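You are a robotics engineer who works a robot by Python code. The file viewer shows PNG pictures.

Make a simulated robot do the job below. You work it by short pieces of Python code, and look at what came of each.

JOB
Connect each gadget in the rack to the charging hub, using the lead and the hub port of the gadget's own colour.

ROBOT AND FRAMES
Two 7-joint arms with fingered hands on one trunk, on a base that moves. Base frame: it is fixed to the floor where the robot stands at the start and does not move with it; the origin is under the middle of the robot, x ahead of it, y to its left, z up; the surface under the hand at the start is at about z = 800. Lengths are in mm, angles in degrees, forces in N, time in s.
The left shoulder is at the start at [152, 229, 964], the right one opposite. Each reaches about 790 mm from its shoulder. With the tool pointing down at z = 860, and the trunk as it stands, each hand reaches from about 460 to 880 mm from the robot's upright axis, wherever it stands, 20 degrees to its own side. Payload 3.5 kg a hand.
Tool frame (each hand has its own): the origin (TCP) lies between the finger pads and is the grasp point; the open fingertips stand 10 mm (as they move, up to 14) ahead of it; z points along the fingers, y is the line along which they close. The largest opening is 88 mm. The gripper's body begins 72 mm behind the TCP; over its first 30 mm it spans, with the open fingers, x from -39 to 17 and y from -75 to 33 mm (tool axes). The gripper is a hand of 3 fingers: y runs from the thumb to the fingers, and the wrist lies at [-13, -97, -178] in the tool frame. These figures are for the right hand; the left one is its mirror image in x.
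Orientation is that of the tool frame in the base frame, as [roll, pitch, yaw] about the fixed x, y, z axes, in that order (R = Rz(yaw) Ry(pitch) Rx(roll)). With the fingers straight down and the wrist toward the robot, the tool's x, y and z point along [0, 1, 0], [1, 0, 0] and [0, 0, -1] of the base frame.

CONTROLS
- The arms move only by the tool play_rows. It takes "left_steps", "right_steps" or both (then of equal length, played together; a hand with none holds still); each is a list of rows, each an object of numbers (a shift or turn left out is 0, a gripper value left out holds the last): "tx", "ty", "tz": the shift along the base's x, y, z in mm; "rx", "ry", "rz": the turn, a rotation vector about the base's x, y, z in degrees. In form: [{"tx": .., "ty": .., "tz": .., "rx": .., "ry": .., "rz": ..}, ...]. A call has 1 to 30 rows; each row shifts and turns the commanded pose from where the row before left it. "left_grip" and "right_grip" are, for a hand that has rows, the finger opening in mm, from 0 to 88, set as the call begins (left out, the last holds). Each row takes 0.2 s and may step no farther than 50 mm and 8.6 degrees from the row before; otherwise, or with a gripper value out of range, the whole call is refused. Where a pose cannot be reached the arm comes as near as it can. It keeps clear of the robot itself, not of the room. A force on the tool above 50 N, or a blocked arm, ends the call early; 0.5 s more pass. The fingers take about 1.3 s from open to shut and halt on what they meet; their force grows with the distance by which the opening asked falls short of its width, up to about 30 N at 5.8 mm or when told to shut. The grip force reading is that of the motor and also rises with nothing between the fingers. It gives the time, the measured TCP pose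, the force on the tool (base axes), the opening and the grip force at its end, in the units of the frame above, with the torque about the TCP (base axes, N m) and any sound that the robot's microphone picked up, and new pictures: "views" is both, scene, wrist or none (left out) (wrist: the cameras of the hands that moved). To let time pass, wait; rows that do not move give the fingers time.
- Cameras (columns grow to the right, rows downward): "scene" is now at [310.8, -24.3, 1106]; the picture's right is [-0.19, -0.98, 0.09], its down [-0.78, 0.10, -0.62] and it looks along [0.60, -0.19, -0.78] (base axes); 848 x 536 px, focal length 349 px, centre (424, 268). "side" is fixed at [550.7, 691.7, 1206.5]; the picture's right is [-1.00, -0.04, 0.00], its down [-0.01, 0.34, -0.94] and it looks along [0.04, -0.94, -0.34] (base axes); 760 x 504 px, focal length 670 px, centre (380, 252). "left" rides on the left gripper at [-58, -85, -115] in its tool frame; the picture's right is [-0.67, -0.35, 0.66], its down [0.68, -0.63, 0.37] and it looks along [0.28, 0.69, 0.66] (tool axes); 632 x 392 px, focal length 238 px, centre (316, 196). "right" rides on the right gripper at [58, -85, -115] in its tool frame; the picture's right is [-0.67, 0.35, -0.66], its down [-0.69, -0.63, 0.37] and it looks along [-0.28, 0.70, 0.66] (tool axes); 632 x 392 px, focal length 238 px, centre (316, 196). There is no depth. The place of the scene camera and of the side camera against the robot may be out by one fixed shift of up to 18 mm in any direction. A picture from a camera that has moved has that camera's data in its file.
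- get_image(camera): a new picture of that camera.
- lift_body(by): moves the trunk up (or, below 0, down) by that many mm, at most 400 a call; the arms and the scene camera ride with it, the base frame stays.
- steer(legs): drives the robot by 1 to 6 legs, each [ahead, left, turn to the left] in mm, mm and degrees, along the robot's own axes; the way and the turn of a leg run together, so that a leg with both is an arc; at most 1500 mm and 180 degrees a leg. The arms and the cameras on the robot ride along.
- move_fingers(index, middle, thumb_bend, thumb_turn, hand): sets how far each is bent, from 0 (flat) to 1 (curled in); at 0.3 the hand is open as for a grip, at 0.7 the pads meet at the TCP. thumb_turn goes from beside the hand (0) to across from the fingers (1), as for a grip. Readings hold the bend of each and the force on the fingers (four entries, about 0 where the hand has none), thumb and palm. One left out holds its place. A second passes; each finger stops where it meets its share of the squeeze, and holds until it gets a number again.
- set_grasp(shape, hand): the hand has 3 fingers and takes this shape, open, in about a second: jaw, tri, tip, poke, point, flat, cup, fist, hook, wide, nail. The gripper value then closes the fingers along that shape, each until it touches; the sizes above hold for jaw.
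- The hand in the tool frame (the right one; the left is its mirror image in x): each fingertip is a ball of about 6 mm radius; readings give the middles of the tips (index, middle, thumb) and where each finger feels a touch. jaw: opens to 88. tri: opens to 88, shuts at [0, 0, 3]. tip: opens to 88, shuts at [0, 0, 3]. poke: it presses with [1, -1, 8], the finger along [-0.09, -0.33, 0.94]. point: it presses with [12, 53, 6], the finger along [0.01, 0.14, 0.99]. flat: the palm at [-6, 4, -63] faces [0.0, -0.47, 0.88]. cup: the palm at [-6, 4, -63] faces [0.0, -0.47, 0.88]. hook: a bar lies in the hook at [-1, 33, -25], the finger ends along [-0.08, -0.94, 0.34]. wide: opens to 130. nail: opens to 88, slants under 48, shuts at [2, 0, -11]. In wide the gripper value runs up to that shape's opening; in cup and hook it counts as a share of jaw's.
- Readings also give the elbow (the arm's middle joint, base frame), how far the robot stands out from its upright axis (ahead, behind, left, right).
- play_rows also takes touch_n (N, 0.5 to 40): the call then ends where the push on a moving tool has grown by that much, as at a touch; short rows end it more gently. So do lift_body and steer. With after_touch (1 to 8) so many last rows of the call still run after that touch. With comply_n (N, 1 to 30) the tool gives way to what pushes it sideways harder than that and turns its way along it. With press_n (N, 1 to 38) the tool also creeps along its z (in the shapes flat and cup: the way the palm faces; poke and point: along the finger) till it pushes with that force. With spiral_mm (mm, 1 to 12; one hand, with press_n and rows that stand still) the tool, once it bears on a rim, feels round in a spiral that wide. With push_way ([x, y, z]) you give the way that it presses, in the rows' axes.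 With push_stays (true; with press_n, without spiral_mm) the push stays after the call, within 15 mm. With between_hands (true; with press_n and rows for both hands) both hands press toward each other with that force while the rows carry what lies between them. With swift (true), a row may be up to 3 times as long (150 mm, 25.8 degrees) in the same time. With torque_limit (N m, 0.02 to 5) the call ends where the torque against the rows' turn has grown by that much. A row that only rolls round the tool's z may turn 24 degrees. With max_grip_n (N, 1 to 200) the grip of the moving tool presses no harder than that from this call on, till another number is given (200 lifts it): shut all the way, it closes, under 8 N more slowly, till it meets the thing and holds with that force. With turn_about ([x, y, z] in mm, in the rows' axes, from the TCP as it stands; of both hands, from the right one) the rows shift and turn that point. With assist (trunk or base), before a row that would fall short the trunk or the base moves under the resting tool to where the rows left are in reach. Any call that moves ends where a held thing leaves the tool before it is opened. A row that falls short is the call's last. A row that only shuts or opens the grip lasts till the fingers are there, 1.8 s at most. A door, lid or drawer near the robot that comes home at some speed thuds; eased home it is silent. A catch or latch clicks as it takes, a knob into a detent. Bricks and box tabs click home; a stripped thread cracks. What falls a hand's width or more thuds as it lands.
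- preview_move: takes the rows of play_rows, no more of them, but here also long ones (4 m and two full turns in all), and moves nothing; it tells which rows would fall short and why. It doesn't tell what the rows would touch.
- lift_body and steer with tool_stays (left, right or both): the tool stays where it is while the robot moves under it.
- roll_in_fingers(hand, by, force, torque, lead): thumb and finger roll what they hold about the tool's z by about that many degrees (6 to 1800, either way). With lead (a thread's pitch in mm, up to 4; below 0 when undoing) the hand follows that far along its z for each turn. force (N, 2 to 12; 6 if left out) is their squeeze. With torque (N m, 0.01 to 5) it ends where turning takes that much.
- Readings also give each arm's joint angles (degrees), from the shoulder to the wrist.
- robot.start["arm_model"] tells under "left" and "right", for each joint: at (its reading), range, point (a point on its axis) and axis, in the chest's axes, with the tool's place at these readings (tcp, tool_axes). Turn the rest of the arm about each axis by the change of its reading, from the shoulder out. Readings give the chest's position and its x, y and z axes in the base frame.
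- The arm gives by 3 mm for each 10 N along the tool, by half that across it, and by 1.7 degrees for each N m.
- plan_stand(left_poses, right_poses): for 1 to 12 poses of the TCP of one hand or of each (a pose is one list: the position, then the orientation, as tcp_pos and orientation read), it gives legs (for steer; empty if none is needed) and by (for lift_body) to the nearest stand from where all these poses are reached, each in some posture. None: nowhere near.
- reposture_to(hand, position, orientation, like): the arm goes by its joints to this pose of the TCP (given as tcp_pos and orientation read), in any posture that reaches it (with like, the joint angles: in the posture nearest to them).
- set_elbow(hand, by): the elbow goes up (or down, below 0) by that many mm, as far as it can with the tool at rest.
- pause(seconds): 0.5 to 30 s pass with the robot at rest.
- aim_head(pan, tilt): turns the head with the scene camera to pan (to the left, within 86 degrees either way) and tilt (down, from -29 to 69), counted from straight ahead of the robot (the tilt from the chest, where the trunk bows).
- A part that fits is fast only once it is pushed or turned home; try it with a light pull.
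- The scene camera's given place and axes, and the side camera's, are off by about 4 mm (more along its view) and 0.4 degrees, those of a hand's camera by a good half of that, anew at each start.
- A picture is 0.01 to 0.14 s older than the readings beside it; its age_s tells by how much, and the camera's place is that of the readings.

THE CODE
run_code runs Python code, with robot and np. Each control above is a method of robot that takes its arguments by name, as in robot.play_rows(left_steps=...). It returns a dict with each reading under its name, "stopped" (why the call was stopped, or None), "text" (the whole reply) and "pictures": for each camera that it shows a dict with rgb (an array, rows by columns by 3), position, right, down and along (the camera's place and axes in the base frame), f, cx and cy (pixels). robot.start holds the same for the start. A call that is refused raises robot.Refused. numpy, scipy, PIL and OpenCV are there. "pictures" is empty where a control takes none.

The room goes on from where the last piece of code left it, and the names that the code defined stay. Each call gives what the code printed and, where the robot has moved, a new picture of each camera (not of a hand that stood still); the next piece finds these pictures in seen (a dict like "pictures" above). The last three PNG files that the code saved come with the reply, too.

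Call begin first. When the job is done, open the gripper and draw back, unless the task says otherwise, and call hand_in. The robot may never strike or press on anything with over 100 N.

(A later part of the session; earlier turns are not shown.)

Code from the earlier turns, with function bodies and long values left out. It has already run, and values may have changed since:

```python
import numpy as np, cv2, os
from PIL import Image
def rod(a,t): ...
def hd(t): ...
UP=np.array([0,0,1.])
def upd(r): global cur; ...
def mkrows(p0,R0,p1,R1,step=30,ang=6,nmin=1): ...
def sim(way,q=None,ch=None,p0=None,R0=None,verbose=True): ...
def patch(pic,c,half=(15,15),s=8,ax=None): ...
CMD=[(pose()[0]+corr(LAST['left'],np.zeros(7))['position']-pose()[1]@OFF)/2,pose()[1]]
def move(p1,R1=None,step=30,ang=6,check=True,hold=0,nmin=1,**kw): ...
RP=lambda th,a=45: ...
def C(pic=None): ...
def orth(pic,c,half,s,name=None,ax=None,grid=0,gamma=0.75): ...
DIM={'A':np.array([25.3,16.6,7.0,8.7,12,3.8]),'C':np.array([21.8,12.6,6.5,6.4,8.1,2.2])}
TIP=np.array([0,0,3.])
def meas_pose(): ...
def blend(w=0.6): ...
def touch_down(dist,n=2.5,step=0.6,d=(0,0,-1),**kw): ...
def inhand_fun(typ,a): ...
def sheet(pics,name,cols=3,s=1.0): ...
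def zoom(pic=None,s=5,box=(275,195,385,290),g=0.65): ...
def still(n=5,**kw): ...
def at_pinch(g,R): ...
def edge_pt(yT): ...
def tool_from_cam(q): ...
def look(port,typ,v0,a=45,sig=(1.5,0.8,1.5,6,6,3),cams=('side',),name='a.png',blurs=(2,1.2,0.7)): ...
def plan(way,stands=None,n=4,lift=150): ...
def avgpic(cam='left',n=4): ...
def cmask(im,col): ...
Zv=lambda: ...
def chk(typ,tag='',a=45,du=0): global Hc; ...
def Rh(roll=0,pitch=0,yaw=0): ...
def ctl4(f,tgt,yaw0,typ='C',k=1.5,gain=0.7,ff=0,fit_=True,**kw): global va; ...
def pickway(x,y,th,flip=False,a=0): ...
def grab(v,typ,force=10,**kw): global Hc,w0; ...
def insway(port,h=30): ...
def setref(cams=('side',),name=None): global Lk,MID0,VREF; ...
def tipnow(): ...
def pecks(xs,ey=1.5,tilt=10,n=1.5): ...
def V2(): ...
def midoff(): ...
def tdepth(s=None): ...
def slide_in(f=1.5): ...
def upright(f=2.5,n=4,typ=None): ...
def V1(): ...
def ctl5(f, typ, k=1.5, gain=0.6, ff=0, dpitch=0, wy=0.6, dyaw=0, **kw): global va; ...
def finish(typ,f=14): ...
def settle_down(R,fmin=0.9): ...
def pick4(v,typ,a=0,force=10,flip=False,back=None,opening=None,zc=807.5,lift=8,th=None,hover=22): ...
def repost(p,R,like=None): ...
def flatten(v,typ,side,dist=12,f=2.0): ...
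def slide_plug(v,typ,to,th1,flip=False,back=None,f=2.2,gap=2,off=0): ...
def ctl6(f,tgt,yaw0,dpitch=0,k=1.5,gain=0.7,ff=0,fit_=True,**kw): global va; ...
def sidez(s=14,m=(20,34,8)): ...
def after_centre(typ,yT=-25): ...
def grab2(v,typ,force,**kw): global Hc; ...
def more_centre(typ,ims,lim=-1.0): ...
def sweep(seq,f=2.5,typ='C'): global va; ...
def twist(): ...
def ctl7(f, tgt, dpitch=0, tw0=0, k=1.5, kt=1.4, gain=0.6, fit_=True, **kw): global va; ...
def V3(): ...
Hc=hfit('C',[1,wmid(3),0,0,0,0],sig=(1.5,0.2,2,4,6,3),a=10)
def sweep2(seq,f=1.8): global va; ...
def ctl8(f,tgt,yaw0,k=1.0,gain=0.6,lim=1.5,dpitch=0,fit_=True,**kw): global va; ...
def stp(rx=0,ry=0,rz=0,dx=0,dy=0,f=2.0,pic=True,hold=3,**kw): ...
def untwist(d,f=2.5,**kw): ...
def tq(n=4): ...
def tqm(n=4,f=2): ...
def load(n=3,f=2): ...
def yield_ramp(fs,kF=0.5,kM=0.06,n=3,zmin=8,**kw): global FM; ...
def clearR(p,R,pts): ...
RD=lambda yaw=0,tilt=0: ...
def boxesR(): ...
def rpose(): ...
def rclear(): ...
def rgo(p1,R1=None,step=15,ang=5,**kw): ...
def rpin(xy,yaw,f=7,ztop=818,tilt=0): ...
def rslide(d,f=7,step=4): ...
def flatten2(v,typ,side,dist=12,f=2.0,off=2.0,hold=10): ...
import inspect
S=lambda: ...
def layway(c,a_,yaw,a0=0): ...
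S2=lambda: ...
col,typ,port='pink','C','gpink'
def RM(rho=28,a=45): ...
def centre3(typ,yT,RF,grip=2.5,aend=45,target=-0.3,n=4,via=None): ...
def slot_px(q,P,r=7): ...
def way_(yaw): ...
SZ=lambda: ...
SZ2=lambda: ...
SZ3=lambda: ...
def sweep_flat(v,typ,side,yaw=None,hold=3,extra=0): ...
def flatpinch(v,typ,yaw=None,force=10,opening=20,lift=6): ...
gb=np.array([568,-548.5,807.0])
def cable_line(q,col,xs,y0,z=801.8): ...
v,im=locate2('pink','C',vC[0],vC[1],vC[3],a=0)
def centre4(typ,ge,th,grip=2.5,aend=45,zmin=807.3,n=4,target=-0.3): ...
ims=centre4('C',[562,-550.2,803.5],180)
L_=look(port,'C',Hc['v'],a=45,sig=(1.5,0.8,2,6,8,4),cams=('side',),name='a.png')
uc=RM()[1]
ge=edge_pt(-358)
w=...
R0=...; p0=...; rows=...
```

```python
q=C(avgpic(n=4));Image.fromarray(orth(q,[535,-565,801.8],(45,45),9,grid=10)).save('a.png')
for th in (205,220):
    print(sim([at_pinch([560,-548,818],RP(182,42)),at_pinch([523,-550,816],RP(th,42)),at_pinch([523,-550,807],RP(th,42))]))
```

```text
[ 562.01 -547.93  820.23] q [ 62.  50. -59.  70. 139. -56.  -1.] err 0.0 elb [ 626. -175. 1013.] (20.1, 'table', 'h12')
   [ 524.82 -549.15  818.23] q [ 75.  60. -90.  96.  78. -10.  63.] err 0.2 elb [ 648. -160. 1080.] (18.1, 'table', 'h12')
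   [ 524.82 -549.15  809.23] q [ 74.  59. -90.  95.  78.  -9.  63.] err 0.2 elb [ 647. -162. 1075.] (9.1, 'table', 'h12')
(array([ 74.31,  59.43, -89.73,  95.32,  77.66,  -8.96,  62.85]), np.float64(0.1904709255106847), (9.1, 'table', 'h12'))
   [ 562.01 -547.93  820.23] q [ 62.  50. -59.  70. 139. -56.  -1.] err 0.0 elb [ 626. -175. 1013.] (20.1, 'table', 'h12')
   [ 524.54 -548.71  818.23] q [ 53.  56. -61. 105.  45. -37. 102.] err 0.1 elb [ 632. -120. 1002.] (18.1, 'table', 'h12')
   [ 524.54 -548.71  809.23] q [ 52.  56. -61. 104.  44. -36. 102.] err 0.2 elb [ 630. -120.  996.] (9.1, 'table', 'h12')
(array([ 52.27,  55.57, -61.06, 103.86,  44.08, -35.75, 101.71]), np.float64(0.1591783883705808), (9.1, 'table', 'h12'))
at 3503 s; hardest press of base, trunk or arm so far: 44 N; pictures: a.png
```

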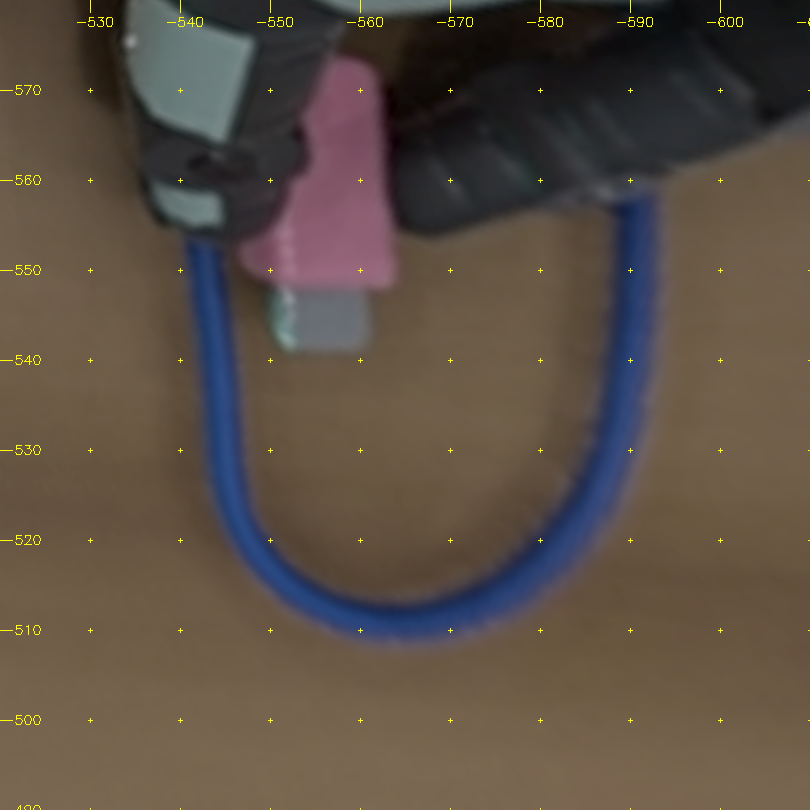

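```python
still(4,left_grip=0,max_grip_n=6);blend(0.7);move(CMD[0]+[0,0,8],step=3,hold=2,views='wrist');chk('C','up',45)
q=C(avgpic(n=3));Image.fromarray(orth(q,[535,-565,801.8],(45,45),9,grid=10)).save('a.png')
def blue_corner(q,th):
    a,W=patch(q,[530,-565,801.8],(30,40),5,(np.array([1.,0,0]),np.array([0,1.,0])));m=cmask(a,'blue')>0.5;P=W[m][:,:2];n=hd(th-90)[:2];s=P@n
    k=s>np.percentile(s,99.5)-3.6;t=(P[k]@hd(th)[:2]).mean();return n*(np.percentile(s,99.5)-1.7)+hd(th)[:2]*t
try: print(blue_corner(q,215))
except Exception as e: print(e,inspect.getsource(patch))
```

```text
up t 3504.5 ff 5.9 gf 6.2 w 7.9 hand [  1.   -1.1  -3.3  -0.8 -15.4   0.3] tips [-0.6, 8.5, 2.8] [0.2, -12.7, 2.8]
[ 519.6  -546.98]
at 3505 s; hardest press of base, trunk or arm so far: 44 N; pictures: scene, left, side, a.png
```

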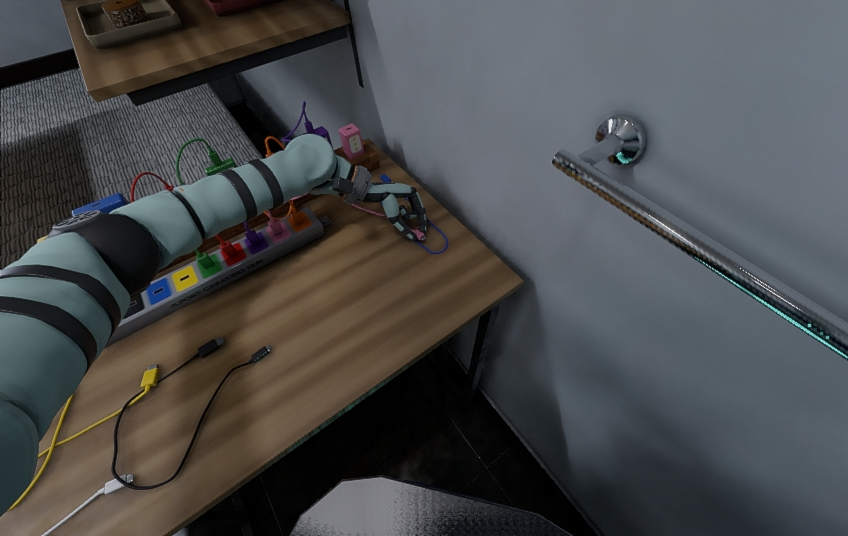

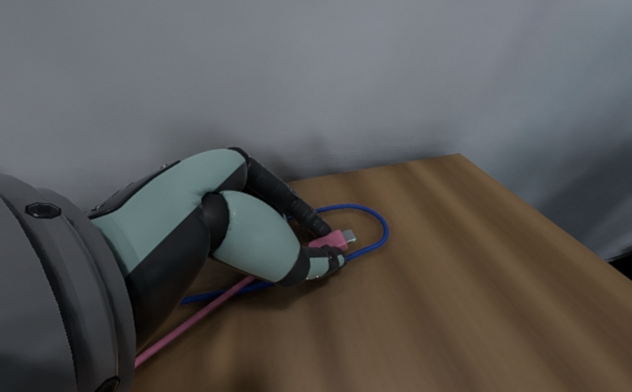

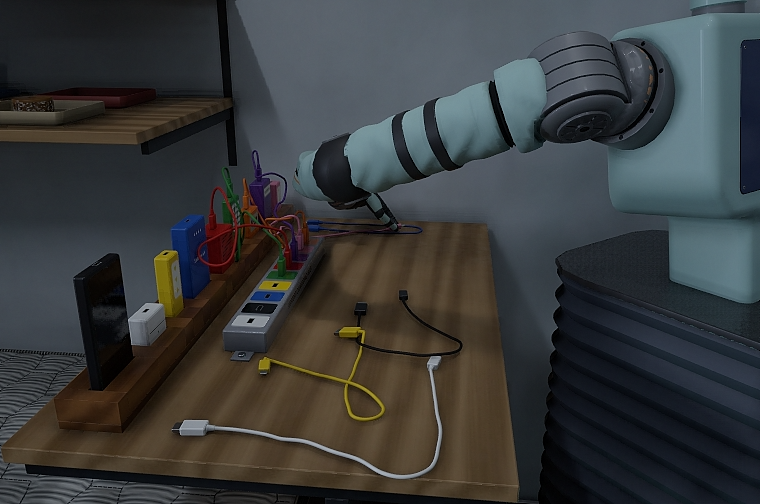

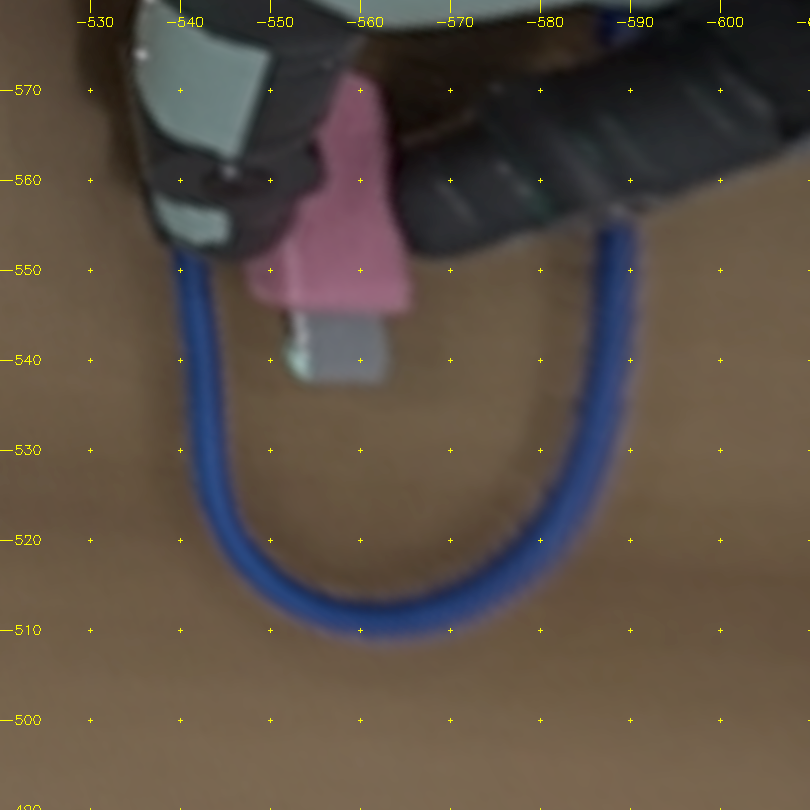

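```python
move(CMD[0]+[0,0,5],step=3,hold=1,views='wrist');print((meas_pose()[0]+CMD[1]@TIP).round(1))
th=216;R0=RP(th,42);ge=np.array([519.6,-547.0,0])+hd(th+90)*1.2-R0[:,1]*(-1.3)
move(*at_pinch(ge+[0,0,818],R0),step=8,ang=5,hold=2,views='wrist');blend(0.7);move(*at_pinch(ge+[0,0,816],R0),step=2,hold=2,views='wrist')
chk('C','over',45);q=C(avgpic(n=2));ims=[Zv(),orth(q,[520,-548,801.8],(28,28),9,grid=10)];print((meas_pose()[0]+CMD[1]@TIP).round(1))
sheet(ims,'a.png',2)
```

```text
[ 562.1 -550.1  819.1]
over t 3508.3 ff 5.9 gf 5.5 w 7.7 hand [  0.9  -1.2  -3.5   0.  -17.3  -1.2] tips [-0.6, 8.5, 2.8] [0.2, -12.7, 2.8]
[ 521.9 -549.9  814.9]
at 3508 s; hardest press of base, trunk or arm so far: 44 N; pictures: scene, left, side, a.png
```

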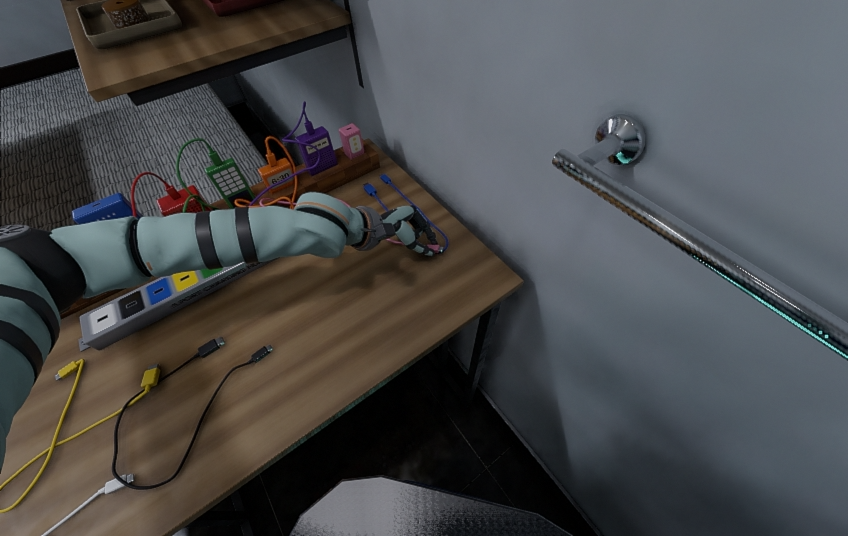

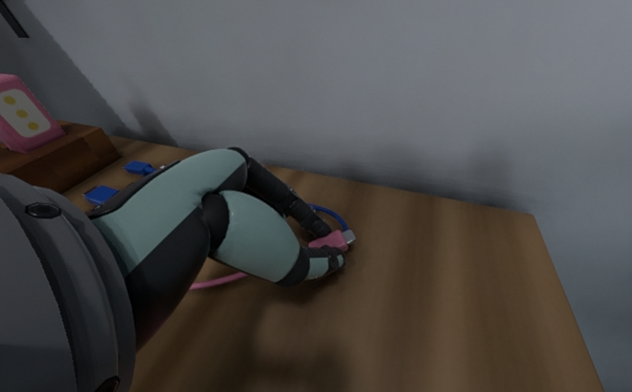

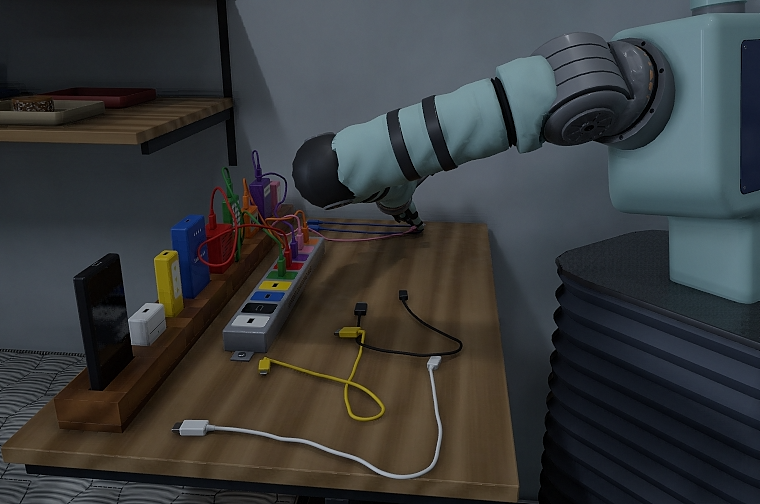

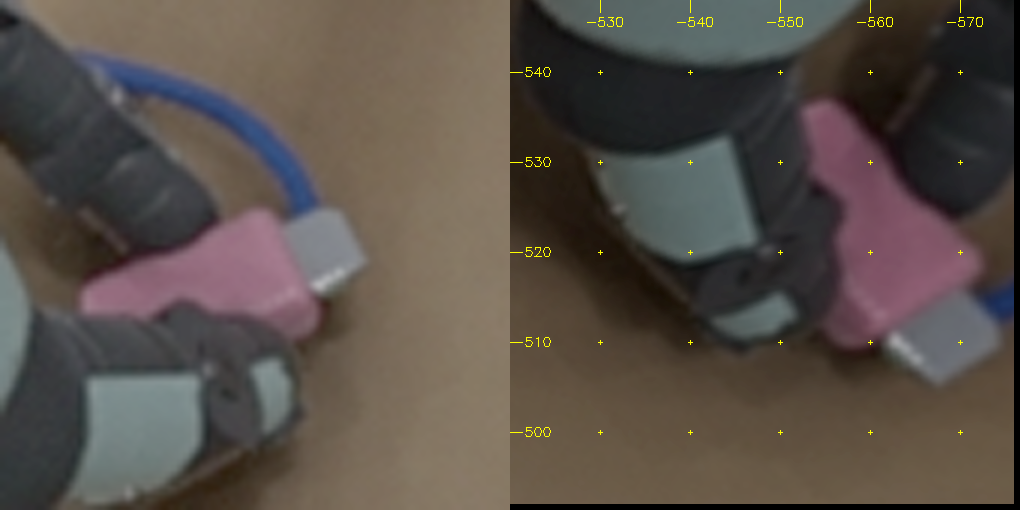

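```python
move(CMD[0]+[-0.3,0.8,0],step=1,hold=1,views='none')
r=touch_down(9,n=1.5,step=0.6);gc=CMD[0]+CMD[1]@TIP;print('contact',gc.round(1),bool(r['stopped']));ims=[Zv()]
still(4,left_grip=0,max_grip_n=2.5);chk('C','loose',45);ims.append(Zv())
for z,a in ((808.6,45),(807.4,47),(806.6,47)):
    move(*at_pinch([gc[0],gc[1],min(z,gc[2])],RP(th,a)),ang=2,step=0.7,hold=2,views='wrist')
    F=cur['left_mean force'][2];v_=chk('C','a %d F %.1f z %.1f'%(a,F,(meas_pose()[0]+CMD[1]@TIP)[2]),45,0.5);ims.append(Zv());print('   ',cur['left_touch'],cur['left_finger forces'])
    if F>4.5: break
sheet(ims,'a.png',3)
```

```text
contact [ 520.8 -548.2  808.9] True
loose t 3513.7 ff 3.5 gf 2.2 w 6.1 hand [  0.6  -1.3  -3.3  -0.7 -12.7  -2.9] tips [-0.7, 8.8, 4.1] [0.2, -12.7, 2.8]
a 45 F 2.3 z 807.3 t 3514.5 ff 3.8 gf 2.5 w 6.1 hand [ 0.3 -1.3 -2.9  0.5 -6.7 -2. ] tips [-0.7, 8.8, 4.1] [0.2, -12.7, 2.8]
    [[-0.9, 4.5, 4.6], None, [0.7, -10.4, 4.7]] [3.8, 0.0, 0.0, 0.0, 5.2, 0.0]
a 47 F 4.4 z 808.4 t 3515.4 ff 4.1 gf 2.4 w 6.0 hand [ 0.1 -1.5 -2.1  1.2 -5.5 -3.6] tips [-0.7, 8.8, 4.1] [0.8, -12.1, 3.8]
    [[-0.1, 5.0, 3.8], None, [1.5, -9.8, 4.7]] [4.1, 0.0, 0.1, 0.1, 5.9, 0.0]
a 47 F 4.8 z 808.4 t 3516.3 ff 4.0 gf 2.8 w 6.0 hand [-0.  -1.6 -1.9  1.3 -5.4 -3.7] tips [-0.7, 8.8, 4.1] [0.0, -12.9, 3.8]
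    [[-1.9, 5.2, 4.1], None, [1.3, -9.9, 6.6]] [4.0, 0.0, 0.0, 0.1, 6.3, 0.0]
at 3516 s; hardest press of base, trunk or arm so far: 44 N; pictures: scene, left, side, a.png
```

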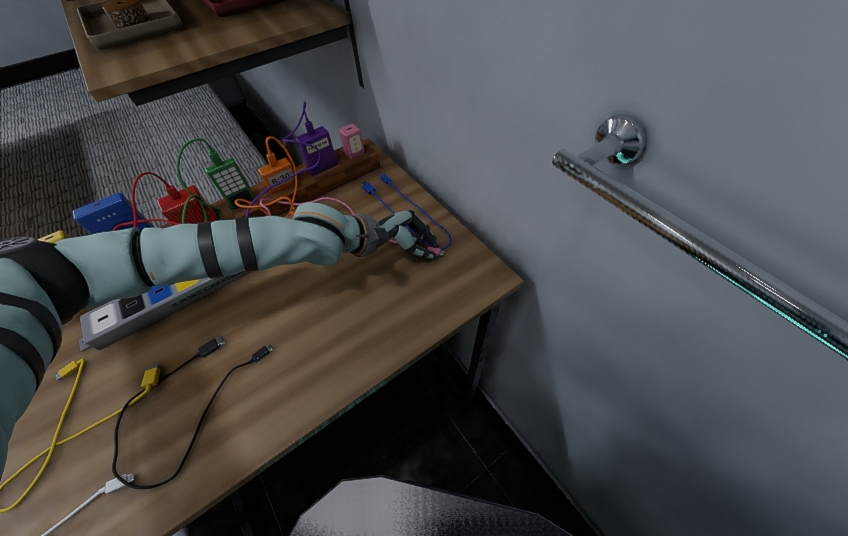

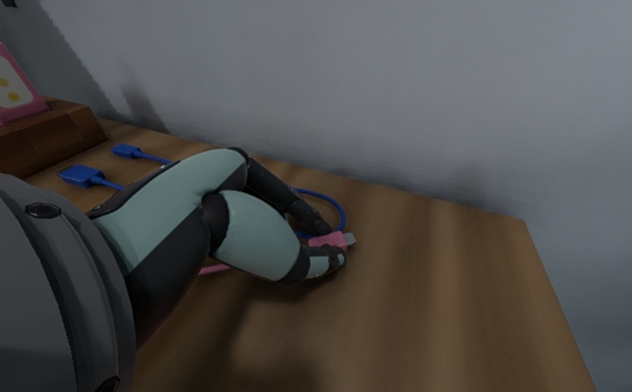

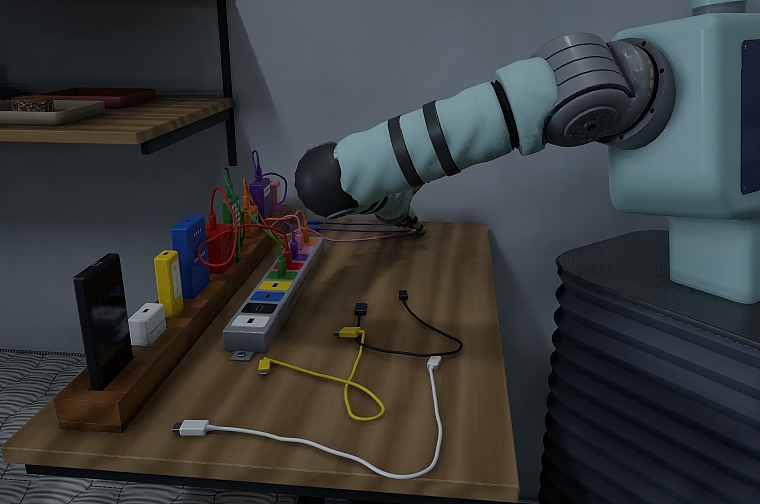

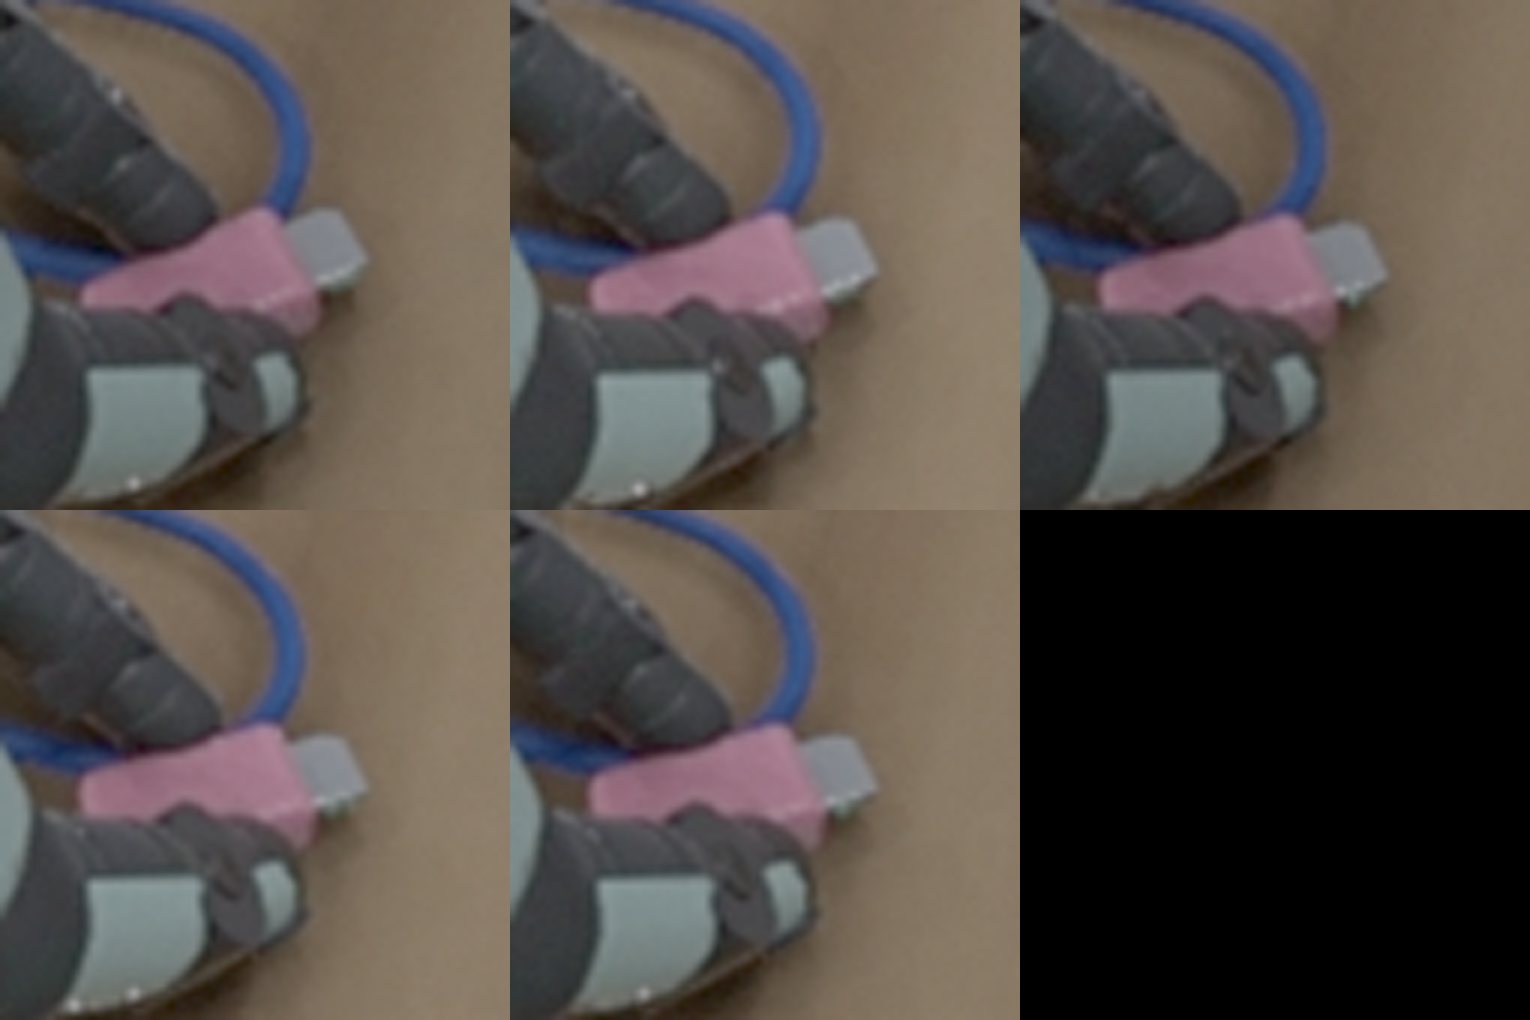

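```python
q=C(avgpic(n=4));p_,R_=tool_from_cam(q);o,A,dim=inhand_fun('C',45)(Hc['v']);o=p_+R_@o;A=R_@A
c0=np.array([525,-555,801.8]);a=orth(q,c0,(35,35),12,grid=10).copy()
PX=lambda P:(int((c0[1]+35-P[1])*12),int((c0[0]+35-P[0])*12))
pts=[o+A[:,1]*s*6.3-A[:,0]*l for s,l in ((1,0),(1,21.8),(-1,21.8),(-1,0))]
cv2.polylines(a,[np.array([PX(P) for P in pts])],True,(0,255,0),1)
for t in (0,2): cv2.circle(a,PX(p_+R_@np.array(cur['left_fingertips'][t])),72,(255,0,0),1)
Image.fromarray(a).save('a.png');print(o,A.round(2),[(p_+R_@np.array(cur['left_fingertips'][t])).round(1) for t in (0,2)])
```

```text
[ 509.5  -553.22  808.7 ] [[-0.84  0.53  0.09]
 [-0.52 -0.85  0.09]
 [ 0.12  0.03  0.99]] [array([ 523.8, -556.7,  809.1]), array([ 511.7, -538.6,  808.8])]
at 3516 s; hardest press of base, trunk or arm so far: 44 N; pictures: a.png
```

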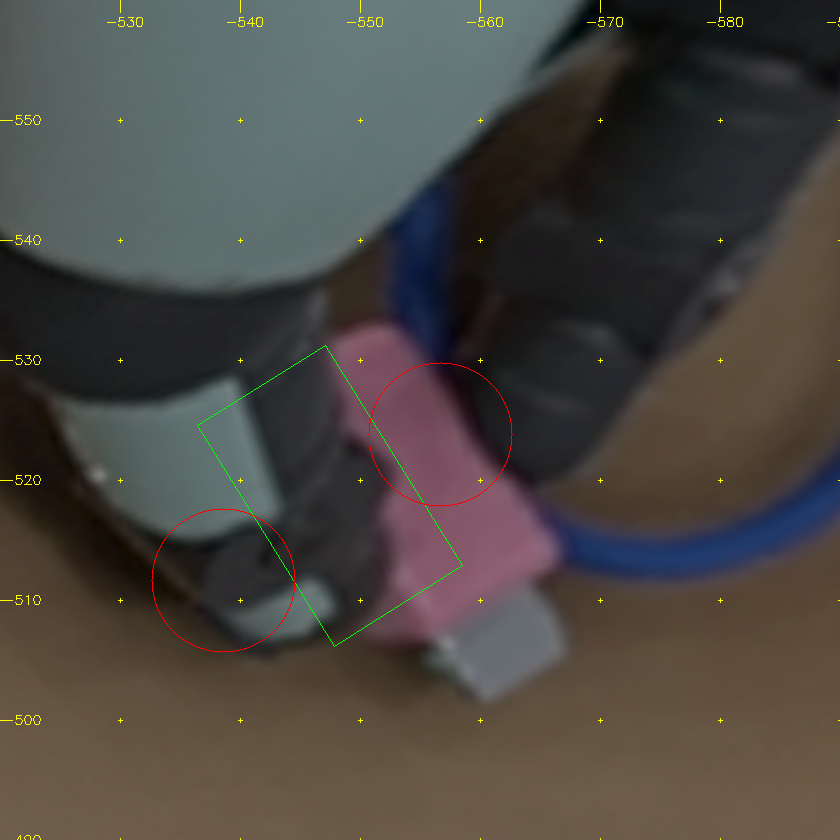

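```python
ge=edge_pt(-358);uc=RM()[1]
RPr=lambda th,a,roll: rod(hd(th),np.radians(roll))@RP(th,a)
w=[at_pinch([525,-545,828],RP(212,40)),at_pinch([570,-510,840],RPr(165,32,-15)),at_pinch([620,-450,850],RPr(120,32,-26)),at_pinch(ge+uc*22+[-10,0,0],RM(28,36)[0]),at_pinch(ge+uc*3,RM(28,38)[0]),at_pinch(ge+uc*3,RM(28,43)[0])]
print(sim(w))
rows=[];p0,R0=CMD
for p1,R1 in w: rows+=mkrows(p0,R0,p1,R1,50,12);p0,R0=p1,R1
print(robot.preview_move(left_steps=rows)['text'][:300])
```

```text
[ 526.64 -543.98  830.3 ] q [ 64.  61. -72. 103.  57. -27.  89.] err 0.1 elb [ 646. -130. 1046.] (30.5, 'table', 'h12')
   [ 571.37 -511.05  842.46] q [ 80.  51. -79.  66. 148. -75.   2.] err 0.1 elb [ 632. -213. 1083.] (30.5, 'table', 'h12')
   [ 619.83 -451.93  852.29] q [  86.   41.  -83.   49.  157. -119.  -17.] err 0.1 elb [ 604. -266. 1092.] (30.5, 'table', 'h12')
   [ 664.6  -410.27  851.87] q [  86.   43.  -85.   55.  151. -132.  -34.] err 0.1 elb [ 610. -258. 1093.] (30.5, 'table', 'h12')
   [ 683.52 -411.01  835.04] q [  85.   38.  -85.   43.  150. -135.  -39.] err 0.2 elb [ 595. -276. 1076.] (11.0, 'hub', 'h10')
   [ 683.58 -411.21  834.89] q [  86.   31.  -88.   31.  155. -142.  -37.] err 0.3 elb [ 573. -299. 1067.] (9.5, 'hub', 'h10')
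(array([  85.54,   31.33,  -87.66,   30.68,  155.12, -141.61,  -37.15]), np.float64(0.2611970539925727), (9.5, 'hub', 'h10'))
every row is in reach
left fingertips at the last pose, as now bent (base frame): [[676.0, -407.0, 829.0], [670.0, -445.0, 860.0], [695.0, -410.0, 839.0]]
at 3516 s; hardest press of base, trunk or arm so far: 44 N; pictures: scene, side
```

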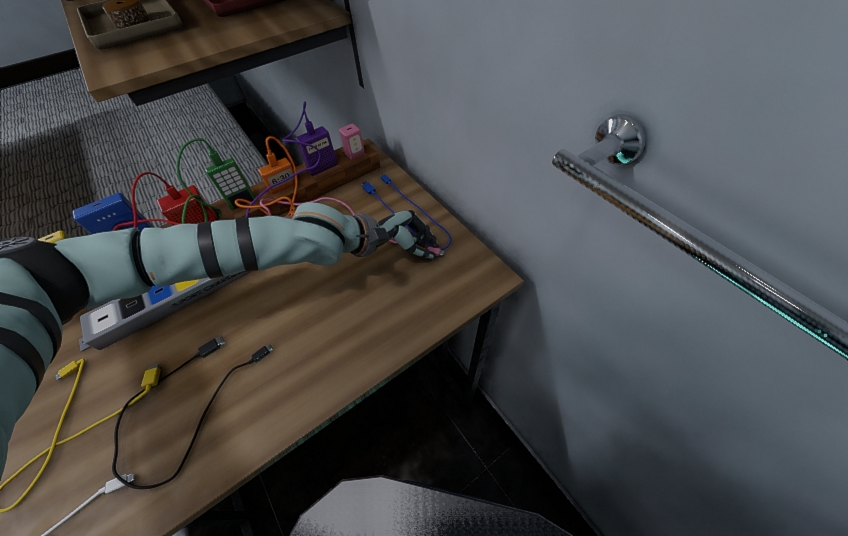

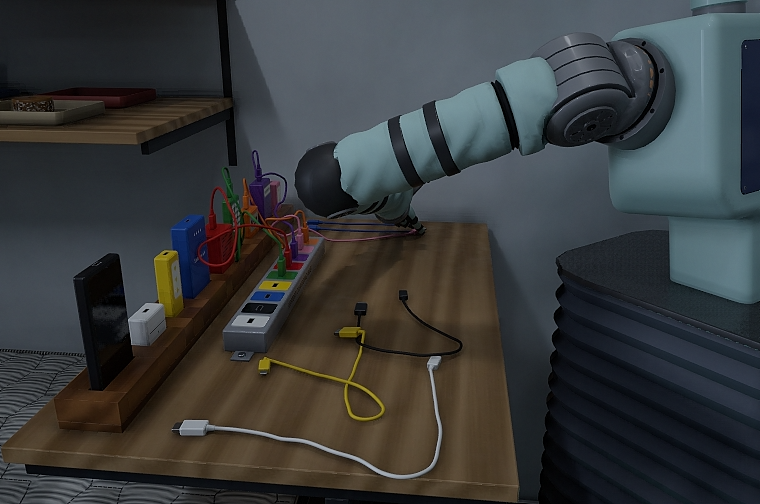

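```python
still(4,left_grip=0,max_grip_n=8);blend(1.0);ims=[];im2=[]
for p_ in w[:4]:
    move(*p_,step=10,ang=6,hold=1,views='wrist');blend(0.5);v_=chk('C','',45);ims.append(Zv())
    if cur['left_finger forces'][0]<2 or v_[2]<-5: break
sheet(ims,'a.png',4);Image.fromarray(zoom(avgpic('side',2),5,(230,150,430,280),0.6)).save('b.png')
```

```text
t 3518.2 ff 8.5 gf 7.7 w 7.2 hand [ 0.5 -1.7 -1.9 -0.1 -9.4 -1.4] tips [-0.7, 7.3, 3.1] [0.0, -12.3, 2.0]
 t 3520.3 ff 8.2 gf 7.7 w 7.2 hand [  0.6  -1.7  -2.3  -6.5 -14.6  -1.5] tips [-0.7, 7.3, 3.1] [0.0, -12.3, 2.0]
 t 3522.3 ff 8.4 gf 8.2 w 7.2 hand [  0.9  -1.7  -3.1  -8.7 -15.1  -0.8] tips [-0.7, 7.3, 3.1] [0.0, -12.3, 2.0]
 t 3524.6 ff 8.2 gf 7.2 w 5.5 hand [  1.2  -1.7  -3.5  -9.1 -16.7   1.6] tips [-0.7, 7.3, 3.1] [-0.5, -11.6, 2.7]
at 3525 s; hardest press of base, trunk or arm so far: 44 N; pictures: scene, left, side, a.png, b.png
```

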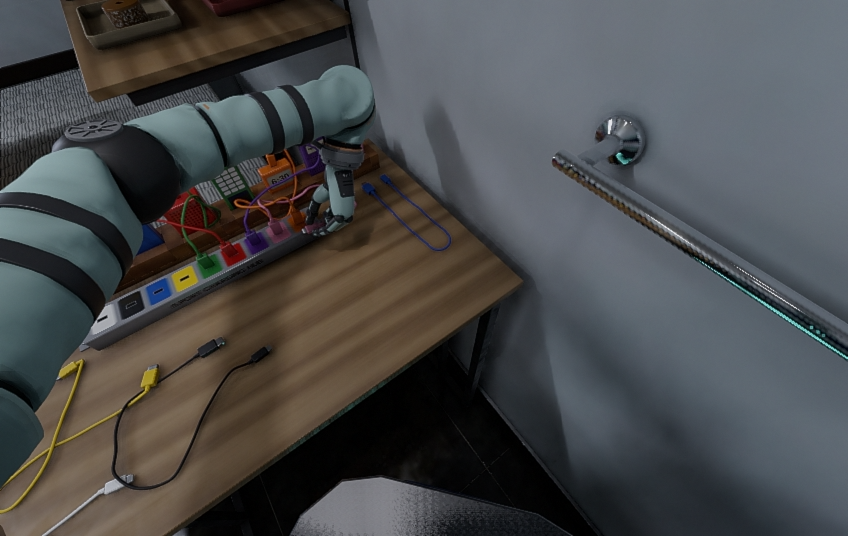

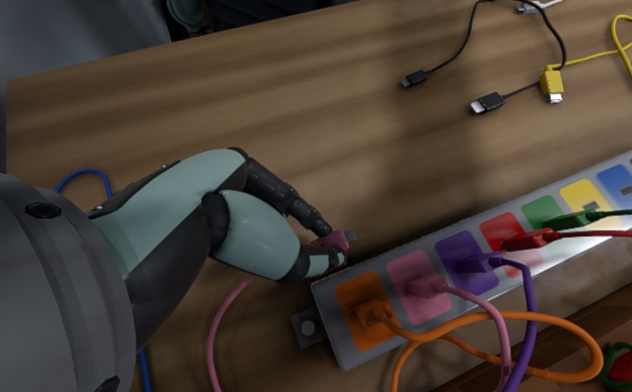

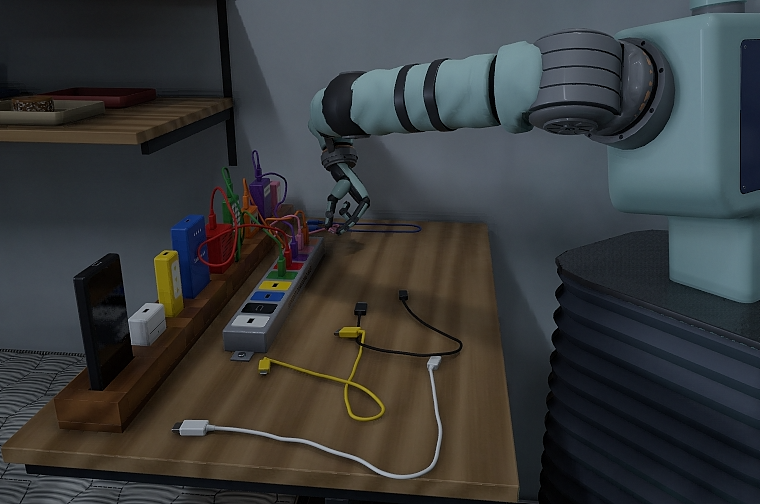

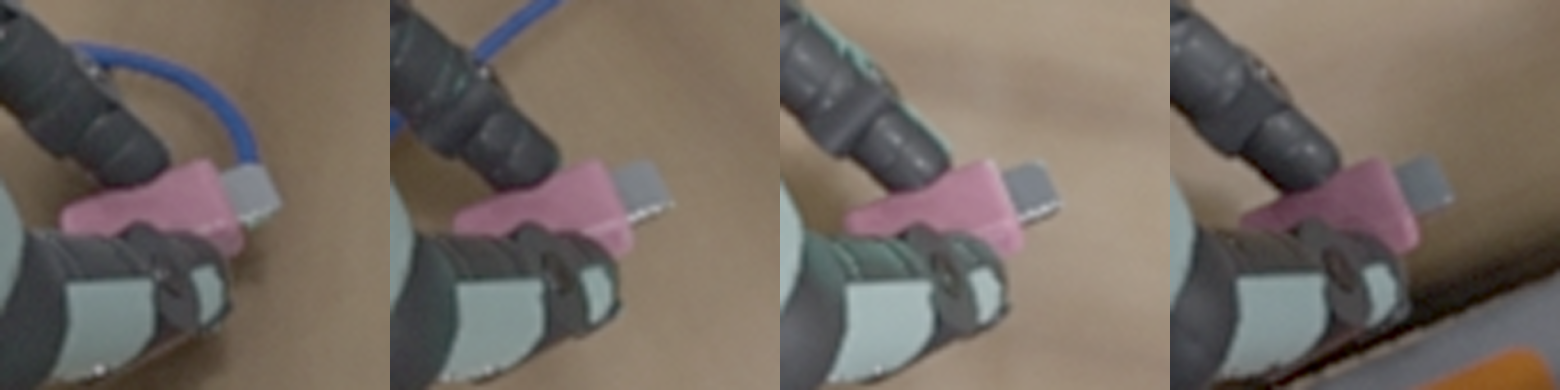

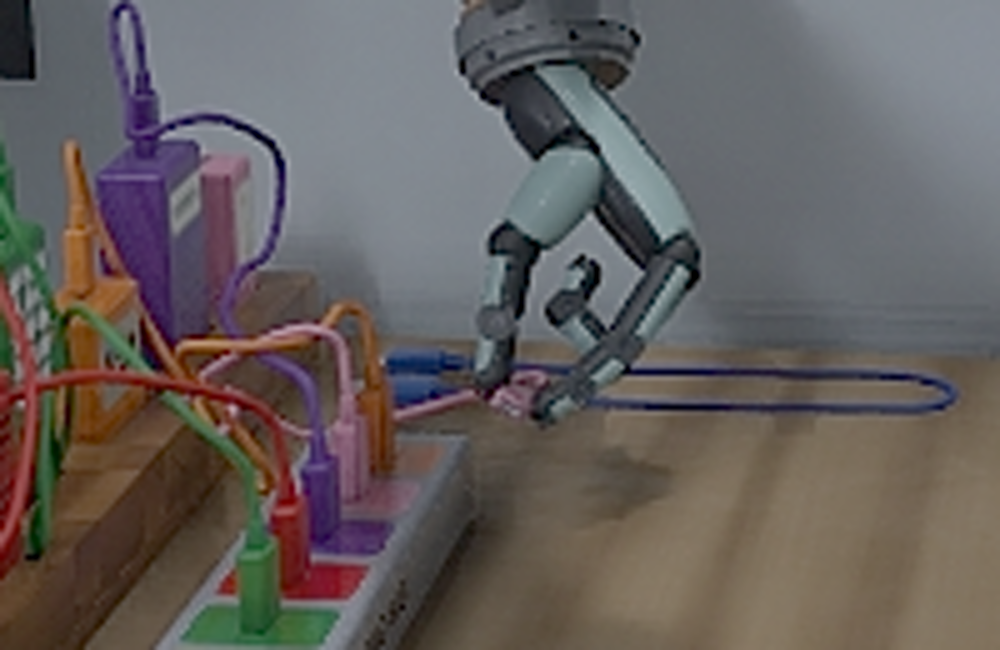

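```python
def centre5(typ,ge,RF,a0,a1,grip=2.5,target=-0.3,n=3):
    R0,uc=RF(28,a0);wv=R0[:,1];T=DIM[typ][2]/2;ims=[];v=Hc['v']
    G=lambda u: ge+uc*(T-u)-wv*v[1]
    move(*at_pinch(G(v[2])+uc*4,R0),step=7,ang=4,hold=2,views='wrist');blend(0.5)
    move(*at_pinch(G(v[2])+uc*2.5,R0),step=2,hold=1,views='none')
    r=touch_down(7,n=1.5,step=0.6,d=-uc);gc=CMD[0]+R0@TIP;print('contact at',round((gc-G(v[2]))@uc,1),bool(r['stopped']))
    if not r['stopped']: raise RuntimeError('no contact')
    still(5,left_grip=0,max_grip_n=grip);ims.append(Zv());Hc['v'][4]=0;v=chk(typ,'loose',a0)
    need=target-v[2]
    for i in range(1,n+1):
        a=a0+(a1-a0)*i/n;Ra=RF(28,a)[0]
        move(*at_pinch(gc-uc*(need*i/n+0.6),Ra),ang=3,step=1,hold=2,views='wrist')
        F=np.array(cur['left_mean force'])@uc;v=chk(typ,'a %d F %.1f'%(a,F),a,0.5);ims.append(Zv())
        if F>9: print('too hard');break
    return ims
ims=centre5('C',ge,RM,31,43,target=-0.6);sheet(ims,'a.png',2)
Image.fromarray(zoom(avgpic('side',3),12,(290,205,360,260),0.6)).save('b.png');print(cur['left_touch'],cur['left_fingertips'],cur['left_finger forces'])
```

```text
contact at 0.1 True
loose t 3529.8 ff 3.5 gf 2.8 w 3.2 hand [ 0.8 -1.7 -3.2 -2.4 -2.  -2.2] tips [-1.4, 8.5, 3.7] [0.1, -11.2, 3.0]
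a 35 F 2.2 t 3530.7 ff 4.5 gf 2.4 w 6.5 hand [ 0.8 -1.7 -2.6  0.3 -3.3 -2.9] tips [-0.5, 8.4, 4.2] [0.1, -12.3, 3.2]
a 39 F 3.2 t 3531.5 ff 4.4 gf 3.1 w 6.6 hand [ 1.  -1.6 -2.   1.5 -2.1 -2.5] tips [-0.5, 8.4, 4.2] [0.9, -11.4, 1.3]
a 43 F 4.2 t 3532.4 ff 4.3 gf 2.4 w 5.8 hand [ 1.5 -1.6 -1.1  2.6 -0.7 -2.2] tips [-0.5, 8.4, 4.2] [0.2, -12.9, 2.5]
[[-0.9, 5.4, 4.4], None, [-0.7, -7.5, 2.3]] [[-0.5, 8.4, 4.2], [7.0, -3.5, -44.8], [0.2, -12.9, 2.5]] [4.3, 0.1, 0.0, 0.0, 3.9, 0.0]
at 3532 s; hardest press of base, trunk or arm so far: 44 N; pictures: scene, left, side, a.png, b.png
```

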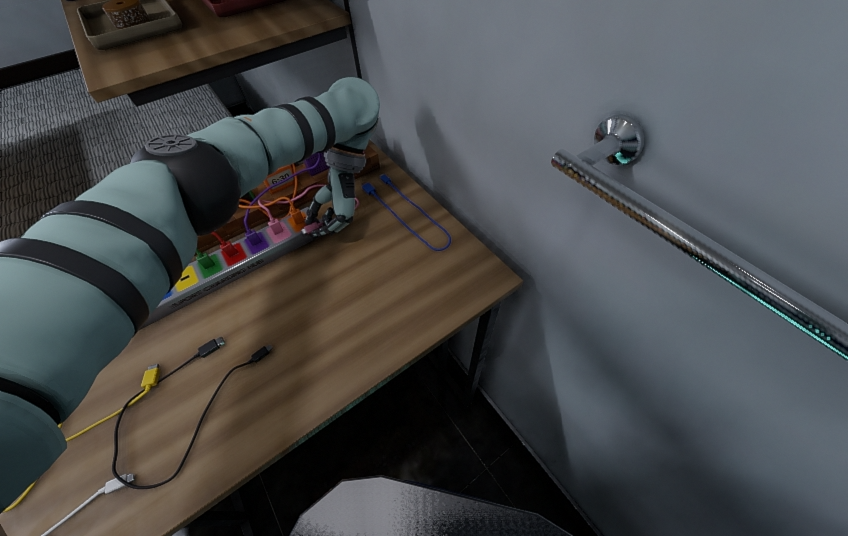

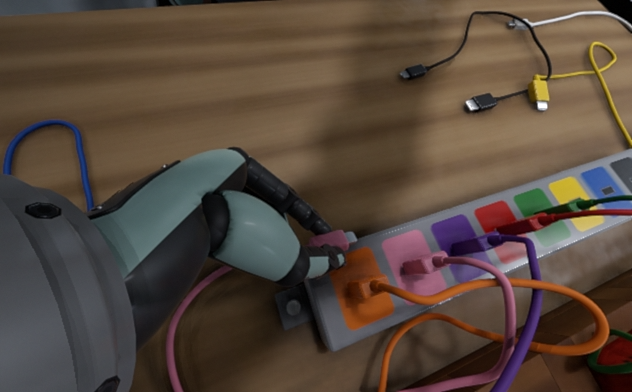

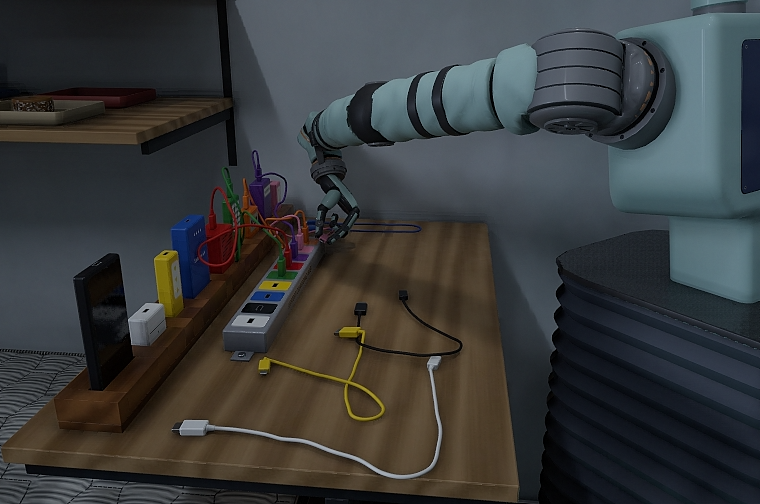

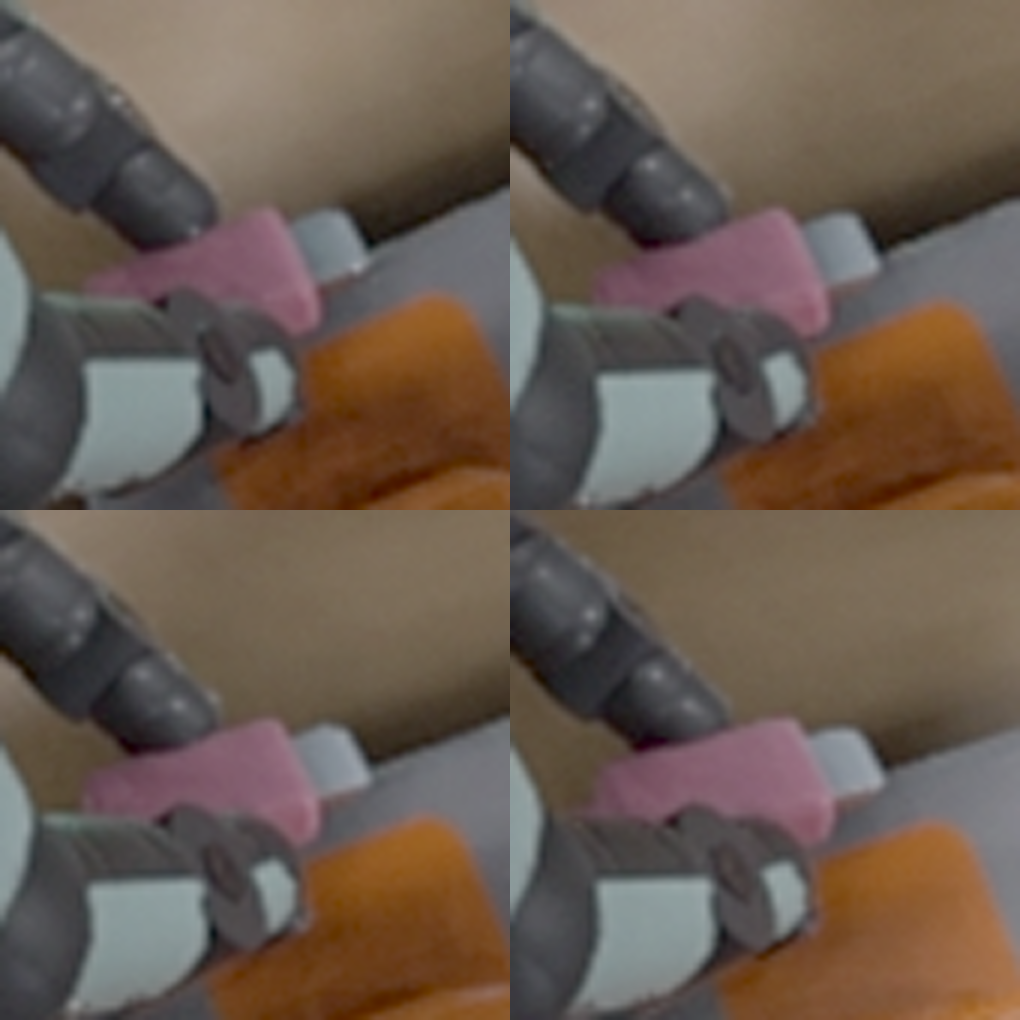

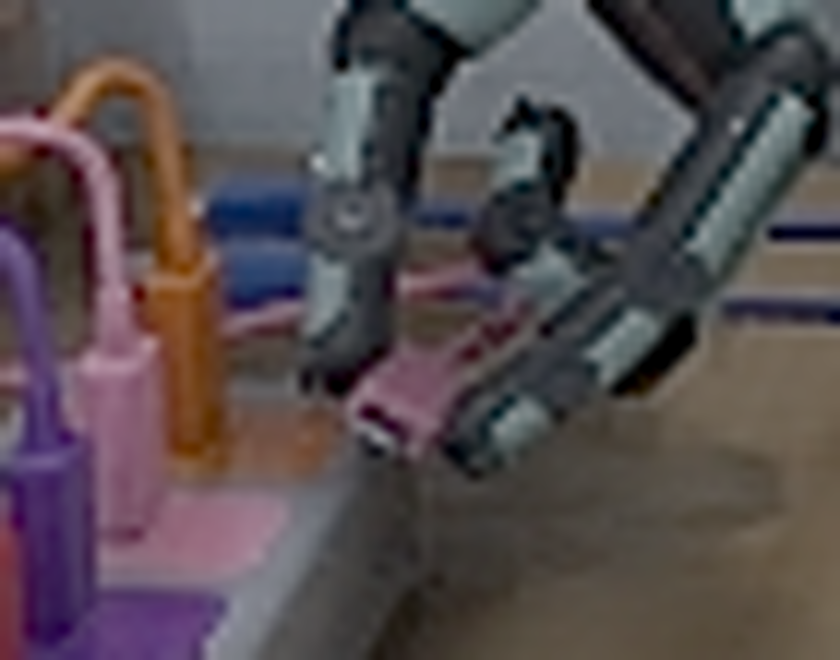

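```python
uc=RM()[1];ims=[]
print(CMD[0], cur['left_force'] if 'left_force' in cur else [k for k in cur.keys()])
move(CMD[0]-uc*0.8,step=0.5,hold=2,views='wrist');F=np.array(cur['left_mean force'])@uc;v=chk(typ,'F %.1f'%F,43,0.4);ims.append(Zv())
sheet(ims,'a.png',1)
```

```text
[ 681.78 -411.08  834.7 ] ['stopped', 'text', 'time_s', 'left_tcp_pos', 'left_orientation', 'left_ft_force', 'left_mean force', 'left_wrist_torque', 'left_width', 'left_grasp_force', 'left_shape', 'left_bend', 'left_finger forces', 'left_fingertips', 'left_touch', 'left_joint angles', 'left_elbow', 'right_tcp_pos', 'right_orientation', 'right_ft_force', 'right_mean force', 'right_wrist_torque', 'right_width', 'right_grasp_force', 'right_shape', 'right_bend', 'right_finger forces', 'right_fingertips', 'right_joint angles', 'right_elbow', "left joints allow a turn about the tool's z of", 'trunk travel left (down, up)', 'robot x, y, heading', 'stands out', 'chest position', 'chest axes', 'head pan, tilt', 'hardest press of base, trunk or arm so far', 'stops so far', 'pictures']
F 4.8 t 3533.3 ff 4.2 gf 2.5 w 5.8 hand [ 2.  -1.6 -0.3  2.6  1.6 -1. ] tips [-0.5, 8.4, 4.2] [0.2, -12.9, 2.5]
at 3533 s; hardest press of base, trunk or arm so far: 44 N; pictures: scene, side, a.png
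```

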